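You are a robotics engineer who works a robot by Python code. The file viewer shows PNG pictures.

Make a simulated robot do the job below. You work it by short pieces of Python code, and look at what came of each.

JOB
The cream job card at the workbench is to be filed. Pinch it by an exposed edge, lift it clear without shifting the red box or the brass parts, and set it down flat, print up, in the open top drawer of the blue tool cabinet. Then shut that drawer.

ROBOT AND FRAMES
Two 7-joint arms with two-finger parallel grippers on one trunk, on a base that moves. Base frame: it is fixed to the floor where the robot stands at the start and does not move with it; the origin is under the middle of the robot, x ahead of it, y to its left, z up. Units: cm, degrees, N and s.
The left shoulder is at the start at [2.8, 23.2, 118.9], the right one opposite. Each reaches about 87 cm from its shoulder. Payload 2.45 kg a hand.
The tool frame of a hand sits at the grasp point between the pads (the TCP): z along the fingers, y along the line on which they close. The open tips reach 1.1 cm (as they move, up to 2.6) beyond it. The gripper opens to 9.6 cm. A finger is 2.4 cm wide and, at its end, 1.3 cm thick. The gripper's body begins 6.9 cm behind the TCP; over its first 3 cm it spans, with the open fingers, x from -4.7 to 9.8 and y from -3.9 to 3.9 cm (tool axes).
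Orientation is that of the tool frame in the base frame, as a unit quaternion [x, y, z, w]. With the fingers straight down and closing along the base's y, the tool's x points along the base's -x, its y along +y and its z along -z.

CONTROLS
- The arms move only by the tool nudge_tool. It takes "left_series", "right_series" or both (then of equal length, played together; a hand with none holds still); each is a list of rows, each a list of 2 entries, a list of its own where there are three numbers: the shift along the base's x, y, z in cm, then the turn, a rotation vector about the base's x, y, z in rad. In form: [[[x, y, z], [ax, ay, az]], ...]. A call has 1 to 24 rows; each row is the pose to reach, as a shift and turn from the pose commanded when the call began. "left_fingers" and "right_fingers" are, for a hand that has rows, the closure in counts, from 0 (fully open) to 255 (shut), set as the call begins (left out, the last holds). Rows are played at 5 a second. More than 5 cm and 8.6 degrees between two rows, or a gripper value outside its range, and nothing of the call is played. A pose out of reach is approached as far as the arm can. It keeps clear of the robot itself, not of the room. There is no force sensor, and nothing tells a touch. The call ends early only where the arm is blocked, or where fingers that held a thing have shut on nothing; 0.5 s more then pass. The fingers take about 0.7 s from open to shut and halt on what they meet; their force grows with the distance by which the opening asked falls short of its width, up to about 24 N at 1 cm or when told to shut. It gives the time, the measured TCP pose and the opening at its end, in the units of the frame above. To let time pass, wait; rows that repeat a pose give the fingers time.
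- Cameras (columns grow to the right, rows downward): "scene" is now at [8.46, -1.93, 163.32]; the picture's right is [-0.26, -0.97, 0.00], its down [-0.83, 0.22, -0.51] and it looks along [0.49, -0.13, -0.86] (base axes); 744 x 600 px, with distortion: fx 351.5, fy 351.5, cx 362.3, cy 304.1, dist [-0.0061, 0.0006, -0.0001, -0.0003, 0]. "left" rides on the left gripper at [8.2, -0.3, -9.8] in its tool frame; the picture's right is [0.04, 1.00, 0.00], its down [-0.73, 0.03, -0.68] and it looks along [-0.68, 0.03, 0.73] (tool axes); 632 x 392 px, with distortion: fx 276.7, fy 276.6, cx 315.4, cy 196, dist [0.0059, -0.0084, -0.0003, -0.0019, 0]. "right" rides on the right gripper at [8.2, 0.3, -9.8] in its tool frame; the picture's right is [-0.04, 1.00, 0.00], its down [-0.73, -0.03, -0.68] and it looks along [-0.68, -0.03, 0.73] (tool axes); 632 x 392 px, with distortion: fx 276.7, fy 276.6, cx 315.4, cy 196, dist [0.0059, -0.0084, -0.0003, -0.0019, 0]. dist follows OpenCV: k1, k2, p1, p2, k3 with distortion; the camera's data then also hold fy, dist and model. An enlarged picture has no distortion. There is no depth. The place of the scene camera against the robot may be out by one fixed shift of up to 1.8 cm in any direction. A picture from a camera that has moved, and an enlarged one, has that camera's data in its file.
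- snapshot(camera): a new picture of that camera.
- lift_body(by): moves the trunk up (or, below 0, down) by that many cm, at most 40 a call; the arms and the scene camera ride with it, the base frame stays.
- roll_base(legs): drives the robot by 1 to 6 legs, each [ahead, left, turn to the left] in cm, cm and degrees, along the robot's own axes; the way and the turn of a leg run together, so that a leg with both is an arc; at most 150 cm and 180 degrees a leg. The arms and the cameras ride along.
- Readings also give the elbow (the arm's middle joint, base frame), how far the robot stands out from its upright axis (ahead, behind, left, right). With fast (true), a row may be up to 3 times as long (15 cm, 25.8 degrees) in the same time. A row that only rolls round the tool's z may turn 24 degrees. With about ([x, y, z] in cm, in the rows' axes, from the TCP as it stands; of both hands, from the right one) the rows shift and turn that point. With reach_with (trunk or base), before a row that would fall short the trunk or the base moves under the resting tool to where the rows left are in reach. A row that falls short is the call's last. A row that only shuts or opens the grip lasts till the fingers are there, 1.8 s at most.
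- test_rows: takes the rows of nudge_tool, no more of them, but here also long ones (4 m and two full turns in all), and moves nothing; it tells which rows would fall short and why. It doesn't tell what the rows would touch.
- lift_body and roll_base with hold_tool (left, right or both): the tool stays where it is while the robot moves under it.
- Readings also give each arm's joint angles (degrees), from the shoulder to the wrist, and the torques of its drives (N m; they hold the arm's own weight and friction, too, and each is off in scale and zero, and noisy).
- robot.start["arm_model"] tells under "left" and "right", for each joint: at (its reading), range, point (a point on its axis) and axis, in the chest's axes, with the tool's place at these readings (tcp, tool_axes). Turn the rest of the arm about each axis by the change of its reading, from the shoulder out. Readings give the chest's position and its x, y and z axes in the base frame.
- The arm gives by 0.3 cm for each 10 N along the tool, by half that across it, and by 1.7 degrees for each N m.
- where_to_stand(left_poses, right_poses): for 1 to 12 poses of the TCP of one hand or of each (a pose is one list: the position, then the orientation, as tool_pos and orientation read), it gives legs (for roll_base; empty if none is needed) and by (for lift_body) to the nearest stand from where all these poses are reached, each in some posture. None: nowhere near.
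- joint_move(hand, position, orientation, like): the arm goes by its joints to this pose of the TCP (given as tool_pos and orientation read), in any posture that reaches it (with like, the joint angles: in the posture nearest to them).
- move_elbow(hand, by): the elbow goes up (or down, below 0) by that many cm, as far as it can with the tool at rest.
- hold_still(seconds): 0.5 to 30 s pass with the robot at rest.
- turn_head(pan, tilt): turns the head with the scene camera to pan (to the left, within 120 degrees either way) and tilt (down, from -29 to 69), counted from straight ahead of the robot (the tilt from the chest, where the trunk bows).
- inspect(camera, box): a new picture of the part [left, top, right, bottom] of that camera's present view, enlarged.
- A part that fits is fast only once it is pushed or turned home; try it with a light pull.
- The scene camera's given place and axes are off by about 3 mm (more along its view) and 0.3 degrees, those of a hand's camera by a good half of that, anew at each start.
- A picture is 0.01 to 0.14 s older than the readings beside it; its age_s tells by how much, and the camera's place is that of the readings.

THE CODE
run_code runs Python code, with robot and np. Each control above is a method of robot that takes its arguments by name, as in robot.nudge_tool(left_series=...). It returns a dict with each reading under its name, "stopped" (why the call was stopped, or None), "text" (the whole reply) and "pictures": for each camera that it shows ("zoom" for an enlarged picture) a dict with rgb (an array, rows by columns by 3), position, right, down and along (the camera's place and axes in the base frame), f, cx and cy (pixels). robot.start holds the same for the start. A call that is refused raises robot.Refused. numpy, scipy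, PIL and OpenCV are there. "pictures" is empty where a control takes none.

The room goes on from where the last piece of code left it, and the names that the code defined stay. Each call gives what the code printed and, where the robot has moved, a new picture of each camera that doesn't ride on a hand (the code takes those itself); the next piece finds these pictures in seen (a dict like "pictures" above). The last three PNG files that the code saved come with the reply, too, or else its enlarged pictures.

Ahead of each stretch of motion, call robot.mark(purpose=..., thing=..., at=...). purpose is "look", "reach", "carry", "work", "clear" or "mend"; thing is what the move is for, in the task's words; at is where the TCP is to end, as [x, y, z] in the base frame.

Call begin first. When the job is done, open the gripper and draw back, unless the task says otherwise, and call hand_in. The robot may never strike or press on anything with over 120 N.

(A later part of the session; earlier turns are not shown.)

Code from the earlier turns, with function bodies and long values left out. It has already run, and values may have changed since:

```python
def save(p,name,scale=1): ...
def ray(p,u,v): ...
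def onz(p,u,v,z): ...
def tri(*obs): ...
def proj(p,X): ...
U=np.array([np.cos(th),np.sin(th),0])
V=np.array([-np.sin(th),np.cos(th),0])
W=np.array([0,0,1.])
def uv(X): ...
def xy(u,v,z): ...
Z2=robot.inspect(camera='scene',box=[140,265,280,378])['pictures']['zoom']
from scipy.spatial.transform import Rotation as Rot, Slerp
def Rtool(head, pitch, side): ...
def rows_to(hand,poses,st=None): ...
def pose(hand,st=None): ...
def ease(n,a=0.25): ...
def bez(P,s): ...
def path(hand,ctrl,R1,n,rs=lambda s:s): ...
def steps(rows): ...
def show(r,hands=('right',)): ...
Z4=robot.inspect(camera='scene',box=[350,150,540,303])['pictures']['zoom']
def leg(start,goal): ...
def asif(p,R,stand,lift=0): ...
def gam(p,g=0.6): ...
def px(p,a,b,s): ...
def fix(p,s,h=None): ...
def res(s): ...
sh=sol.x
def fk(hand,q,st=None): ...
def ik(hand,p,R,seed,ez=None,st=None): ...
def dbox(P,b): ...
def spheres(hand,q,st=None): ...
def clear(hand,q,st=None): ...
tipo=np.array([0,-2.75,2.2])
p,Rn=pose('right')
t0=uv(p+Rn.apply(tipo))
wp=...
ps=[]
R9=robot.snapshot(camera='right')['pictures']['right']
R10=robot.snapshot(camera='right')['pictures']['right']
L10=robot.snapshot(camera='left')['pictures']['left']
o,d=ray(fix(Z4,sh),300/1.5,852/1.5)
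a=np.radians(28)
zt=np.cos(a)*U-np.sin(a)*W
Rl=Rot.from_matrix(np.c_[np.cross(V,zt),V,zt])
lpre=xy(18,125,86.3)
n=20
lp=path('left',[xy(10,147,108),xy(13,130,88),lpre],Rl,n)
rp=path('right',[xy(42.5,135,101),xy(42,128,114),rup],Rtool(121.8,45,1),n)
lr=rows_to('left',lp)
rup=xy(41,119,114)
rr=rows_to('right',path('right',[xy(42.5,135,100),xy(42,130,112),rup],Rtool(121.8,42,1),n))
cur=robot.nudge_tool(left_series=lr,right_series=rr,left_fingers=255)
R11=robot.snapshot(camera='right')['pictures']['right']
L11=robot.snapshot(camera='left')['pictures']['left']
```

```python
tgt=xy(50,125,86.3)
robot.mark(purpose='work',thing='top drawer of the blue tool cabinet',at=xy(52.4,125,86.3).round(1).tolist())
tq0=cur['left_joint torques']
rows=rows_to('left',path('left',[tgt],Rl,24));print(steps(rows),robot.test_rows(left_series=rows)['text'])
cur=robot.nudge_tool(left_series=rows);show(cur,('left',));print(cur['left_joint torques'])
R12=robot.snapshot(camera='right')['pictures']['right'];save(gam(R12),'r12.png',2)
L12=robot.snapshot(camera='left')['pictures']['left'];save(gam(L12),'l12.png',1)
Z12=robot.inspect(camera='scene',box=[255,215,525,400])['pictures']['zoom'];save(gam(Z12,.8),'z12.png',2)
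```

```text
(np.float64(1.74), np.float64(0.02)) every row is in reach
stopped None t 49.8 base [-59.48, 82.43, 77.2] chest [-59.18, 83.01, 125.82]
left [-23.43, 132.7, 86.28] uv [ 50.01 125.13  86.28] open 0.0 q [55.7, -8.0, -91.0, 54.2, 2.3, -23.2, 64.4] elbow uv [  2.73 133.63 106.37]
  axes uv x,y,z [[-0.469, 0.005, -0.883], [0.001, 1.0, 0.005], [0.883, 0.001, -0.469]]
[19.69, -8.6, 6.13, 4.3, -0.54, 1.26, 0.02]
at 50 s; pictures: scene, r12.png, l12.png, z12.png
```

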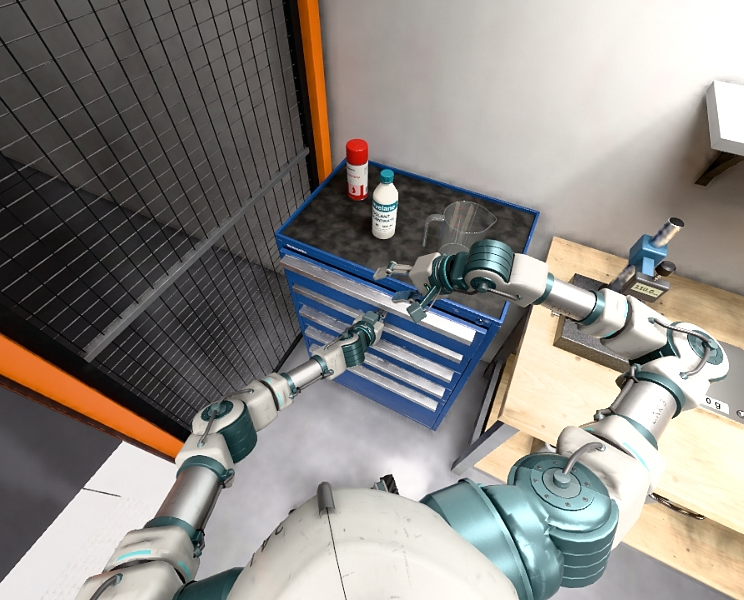

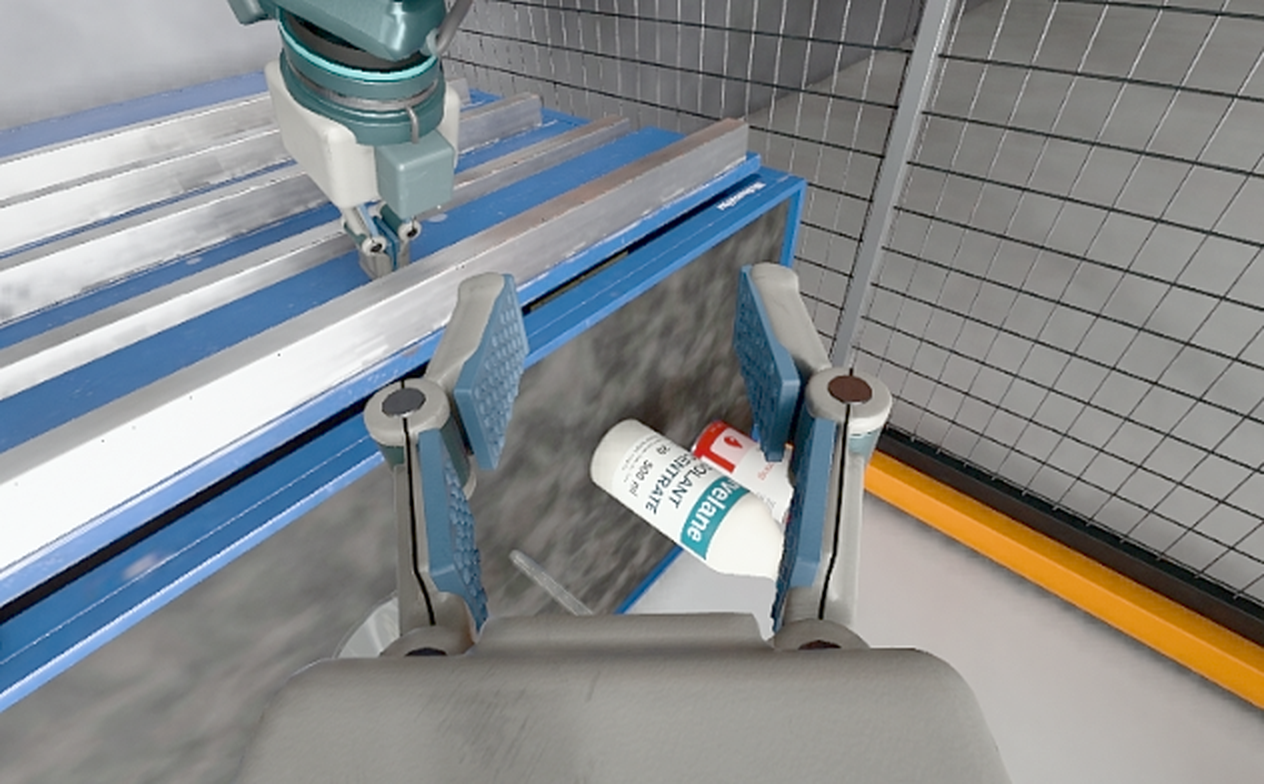

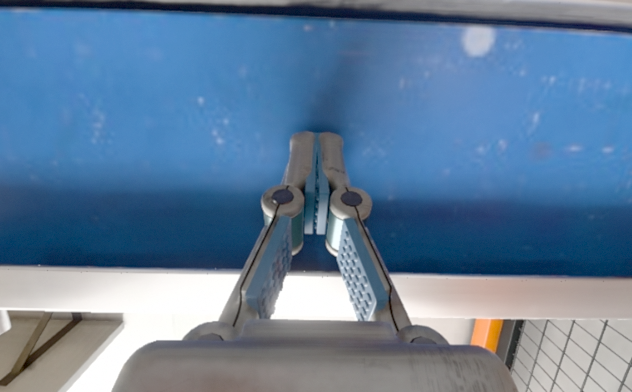

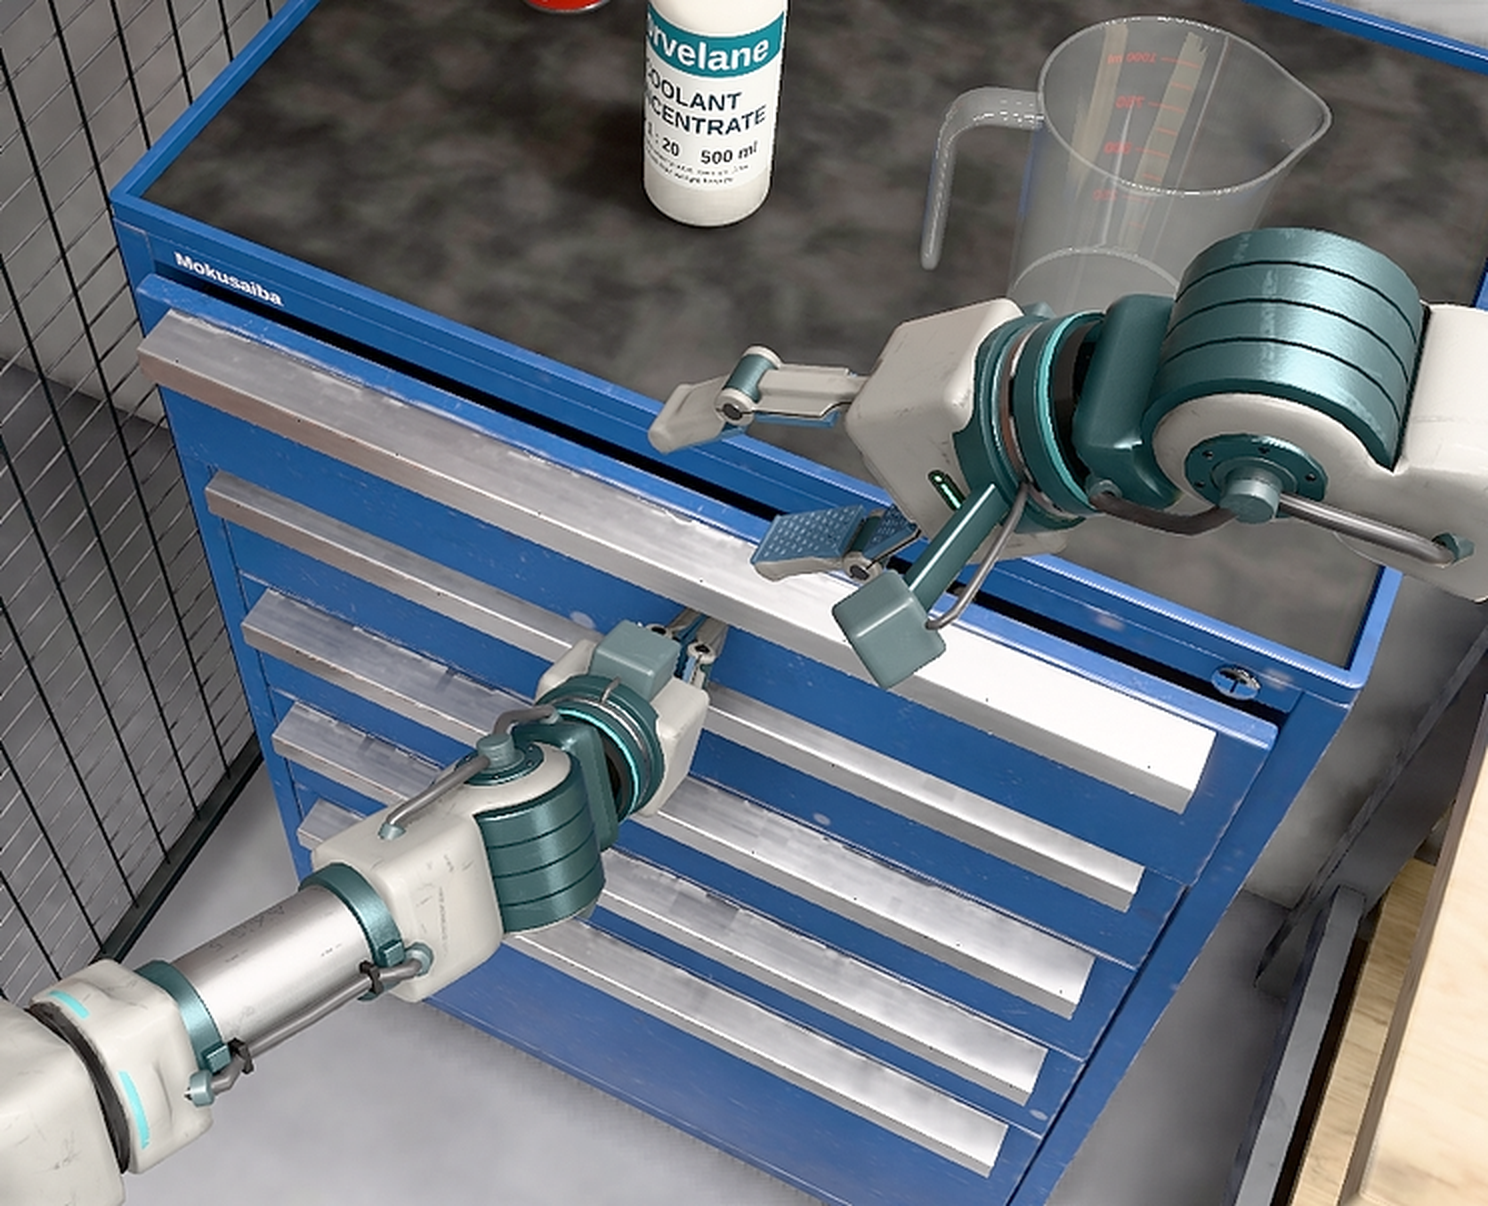

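```python
Zf=fix(Z12,sh,77.2)
a1=uv(onz(Zf,1270/2,749/2,92.7));a2=uv(onz(Zf,1300/2,693/2,95.1));a3=uv(onz(Zf,1362/2,689/2,96.6));a4=uv(onz(Zf,1282/2,724/2,92.9));a5=uv(onz(Zf,1278/2,727/2,92.7))
print(a1,a2,a3,a4,a5)
print(uv(onz(R12,760/2,155/2,92.7)),uv(onz(R12,807/2,180/2,96.6)))
for (a_,b_) in [(747,121),(630,117),(541,95)]:
    o,d=ray(R12,a_/2,b_/2);print('handle',uv(o+d*(157.6-o@V)/(d@V)))
for (a_,b_) in [(1193,792),(1136,893),(1079,1003),(1033,1091)]:
    o,d=ray(Zf,a_/2,b_/2);print('handle',[uv(o+d*(z-o[2])/d[2]).tolist() for z in (92.4,78.2,64)])
```

```text
[53.46 97.35 92.7 ] [55.27 97.19 95.1 ] [55.62 94.96 96.6 ] [54.87 97.26 92.9 ] [54.78 97.36 92.7 ]
[ 52.96 160.18  92.7 ] [ 55.37 163.04  96.6 ]
handle [ 49.26 157.6   92.48]
handle [ 51.41 157.6   78.17]
handle [ 51.45 157.6   63.92]
handle [[49.87, 99.78, 92.4], [59.06, 98.93, 78.2], [68.25, 98.09, 64.0]]
handle [[43.87, 100.46, 92.4], [51.95, 99.75, 78.2], [60.04, 99.03, 64.0]]
handle [[37.86, 100.97, 92.4], [44.84, 100.35, 78.2], [51.82, 99.72, 64.0]]
handle [[33.33, 101.37, 92.4], [39.48, 100.82, 78.2], [45.63, 100.27, 64.0]]
at 50 s; pictures: none, as the robot has not moved
```

```python
rows=[[(U*2.4*s).tolist(),[0,0,0]] for s in ease(5)]
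print(robot.test_rows(left_series=rows)['text'])
cur=robot.nudge_tool(left_series=rows);show(cur,('left',));print(cur['left_joint torques'])
R13=robot.inspect(camera='right',box=[230,20,430,144])['pictures']['zoom'];save(gam(R13,.8),'r13.png',2)
Z13=robot.inspect(camera='scene',box=[255,215,525,400])['pictures']['zoom'];save(gam(Z13,.8),'z13.png',2)
```

```text
every row is in reach
stopped None t 51.3 base [-59.5, 82.42, 77.2] chest [-59.41, 83.04, 125.78]
left [-21.72, 133.7, 86.22] uv [ 51.99 125.08  86.22] open 0.0 q [57.0, -13.3, -92.1, 43.8, 5.6, -17.4, 63.1] elbow uv [  4.62 131.07 107.76]
  axes uv x,y,z [[-0.466, 0.001, -0.885], [0.008, 1.0, -0.004], [0.885, -0.009, -0.466]]
[23.0, -8.74, 6.59, 2.5, -0.59, 1.06, 0.01]
at 51 s; pictures: scene, r13.png, z13.png
```

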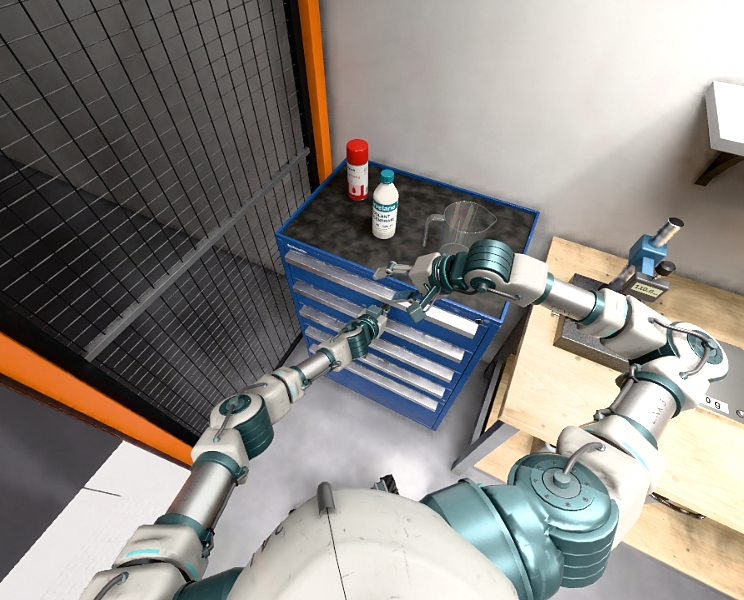

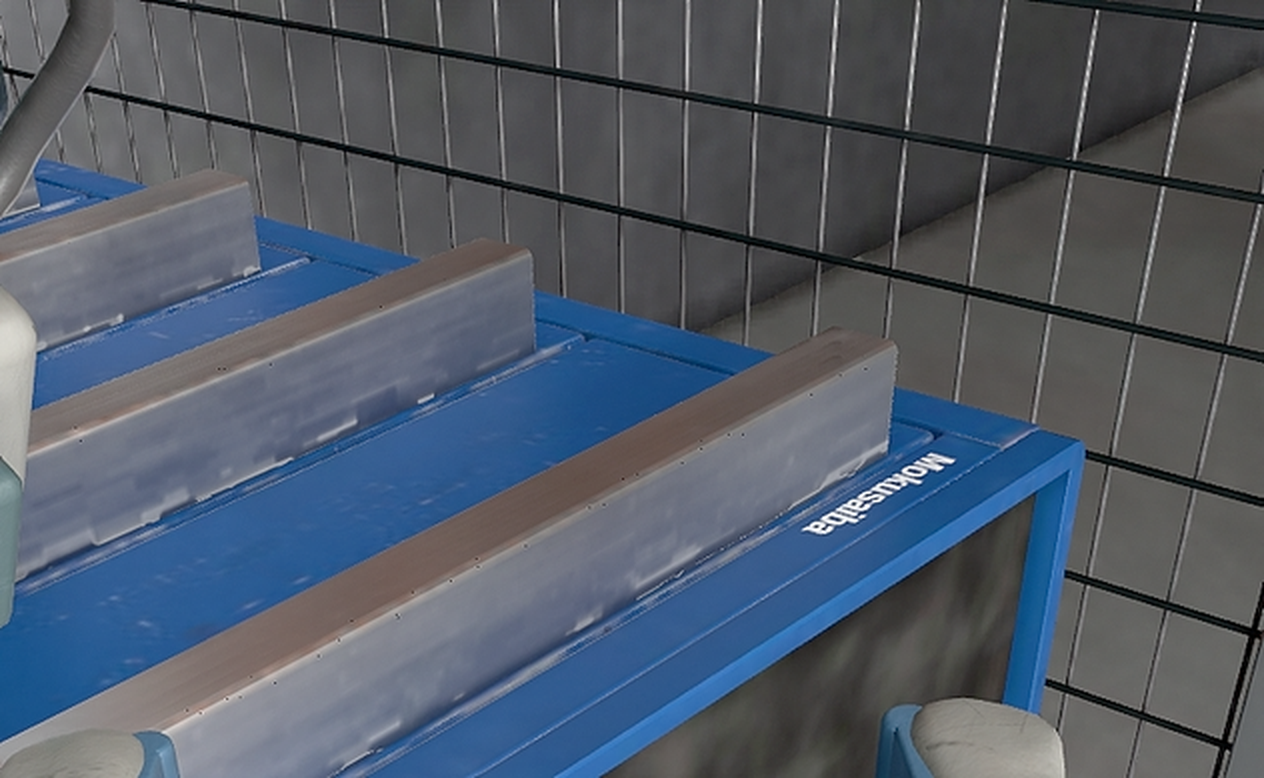

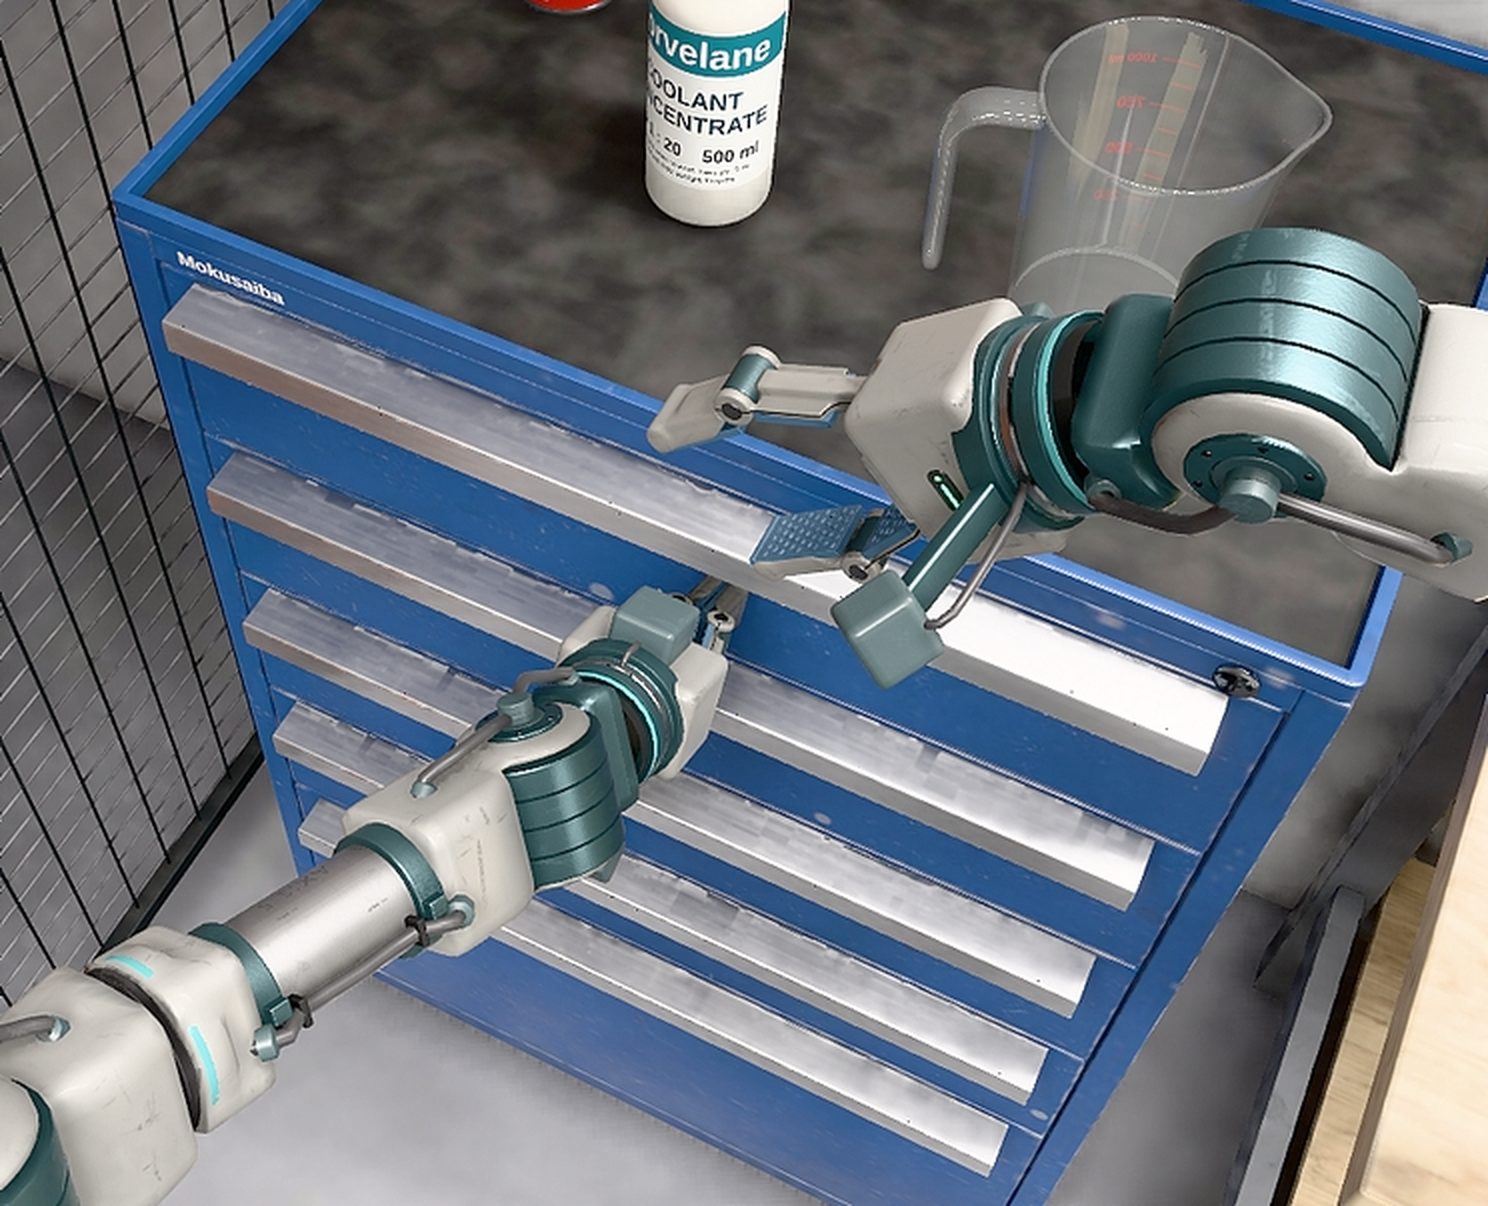

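```python
back=xy(33,126,91)
robot.mark(purpose='clear',thing='top drawer of the blue tool cabinet',at=back.round(1).tolist())
rows=rows_to('left',path('left',[xy(42,125,86.3),back],Rl,9))
cur=robot.nudge_tool(left_series=rows,right_series=[[[0,0,0],[0,0,0]]]*9,left_fingers=0,right_fingers=0);show(cur,('left','right'))
R14=robot.inspect(camera='right',box=[230,20,430,144])['pictures']['zoom'];save(gam(R14,.8),'r14.png',2)
Z14=robot.inspect(camera='scene',box=[255,215,525,400])['pictures']['zoom'];save(gam(Z14,.8),'z14.png',1.5)
```

```text
stopped None t 53.5 base [-59.47, 82.43, 77.2] chest [-59.27, 83.09, 125.76]
left [-37.94, 124.68, 91.04] uv [ 33.46 125.96  91.04] open 9.54 q [53.3, 20.6, -92.3, 104.8, -3.2, -45.2, 67.5] elbow uv [-10.34 144.59 105.54]
  axes uv x,y,z [[-0.469, 0.005, -0.883], [0.001, 1.0, 0.005], [0.883, 0.001, -0.469]]
right [-27.93, 122.74, 113.98] uv [ 40.94 119.03 113.98] open 9.54 q [60.4, 73.2, -51.7, 129.1, -99.0, 55.1, -79.7] elbow uv [ 42.11  72.64 121.51]
  axes uv x,y,z [[-1.0, 0.003, -0.001], [0.002, 0.671, 0.741], [0.003, 0.741, -0.671]]
at 53 s; pictures: scene, r14.png, z14.png
```

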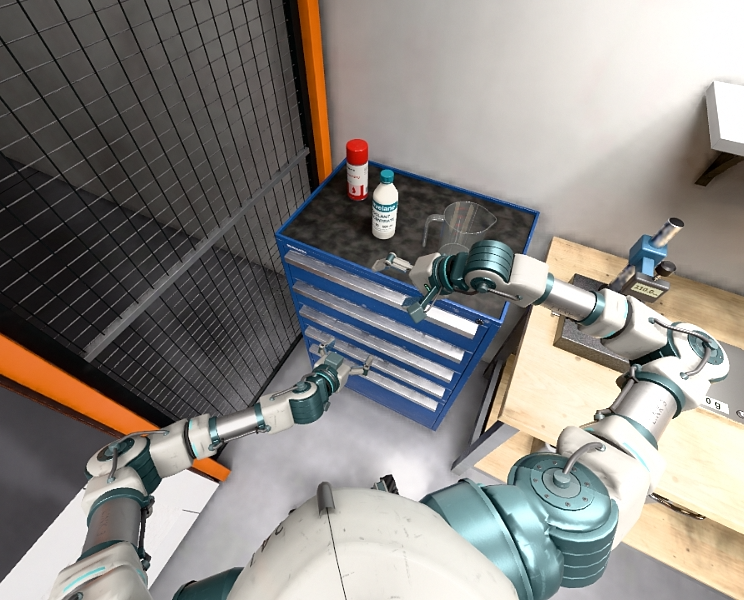

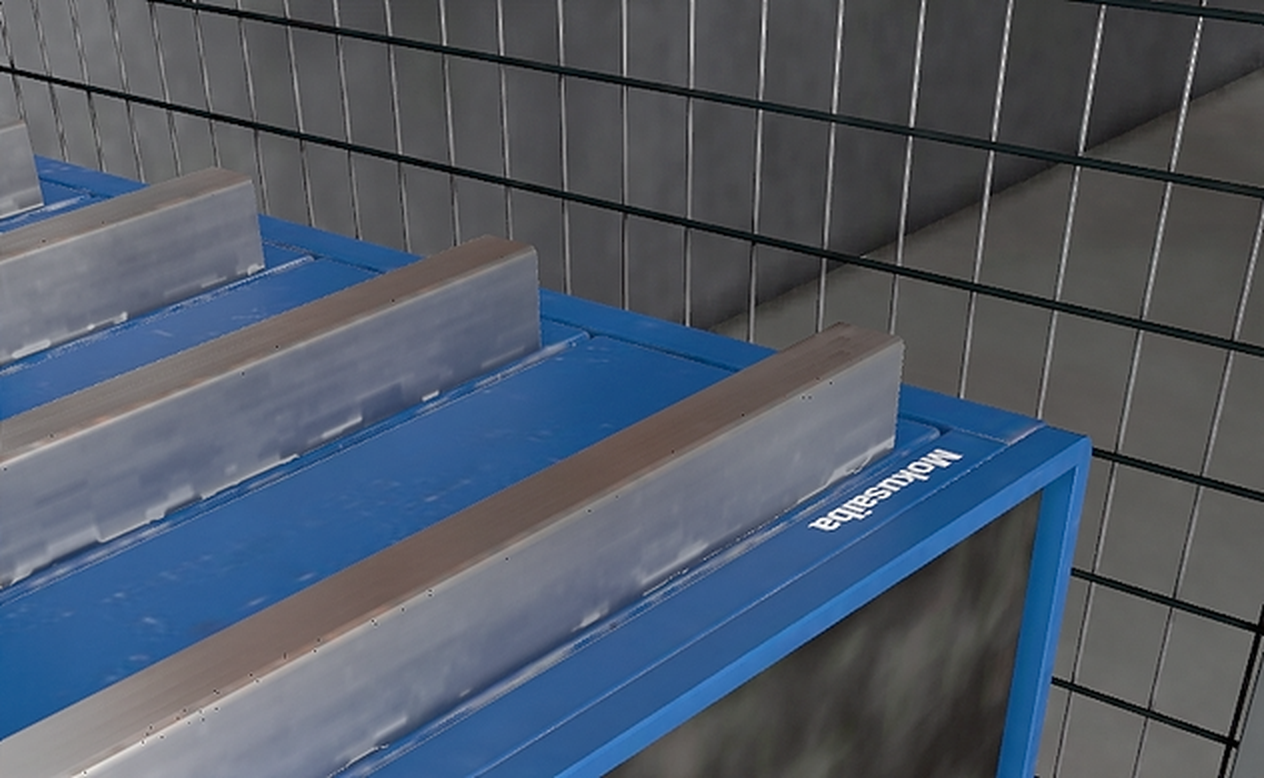

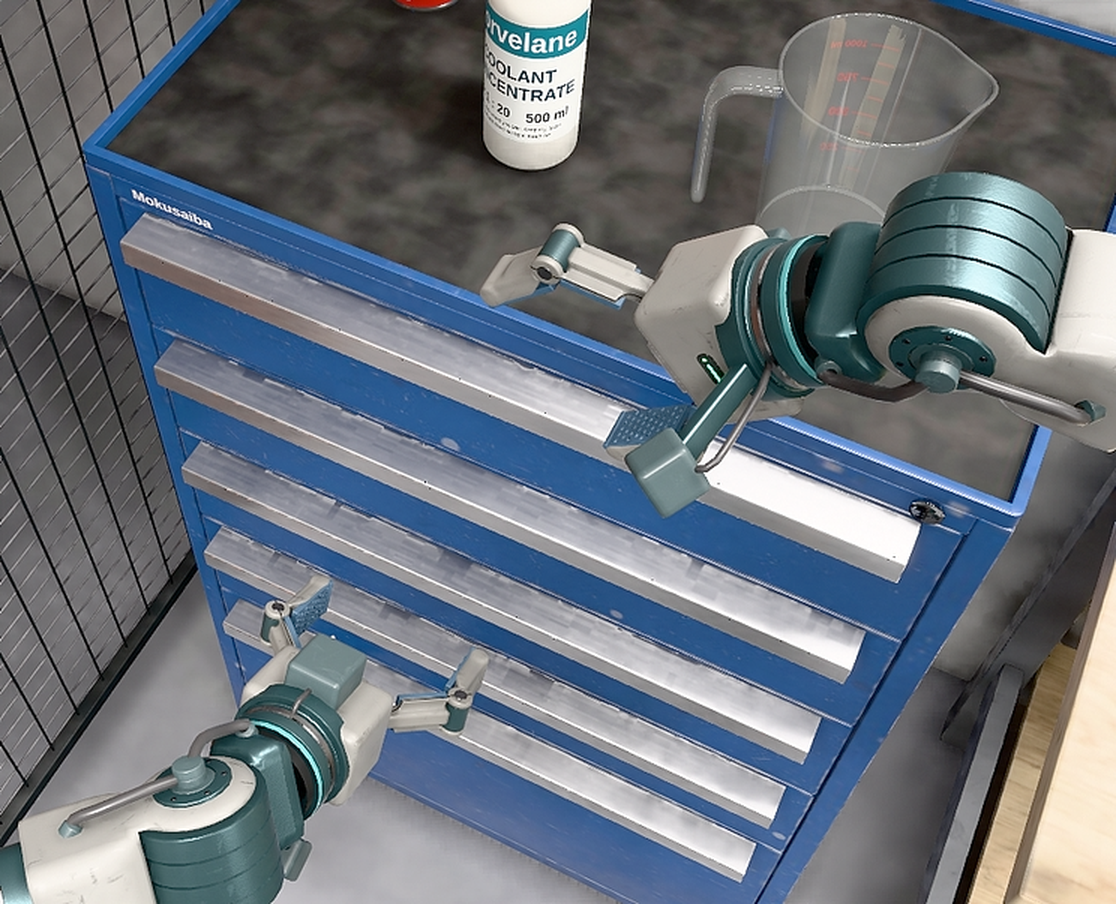

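Request:
hand_in()

```text
Handed in.
```

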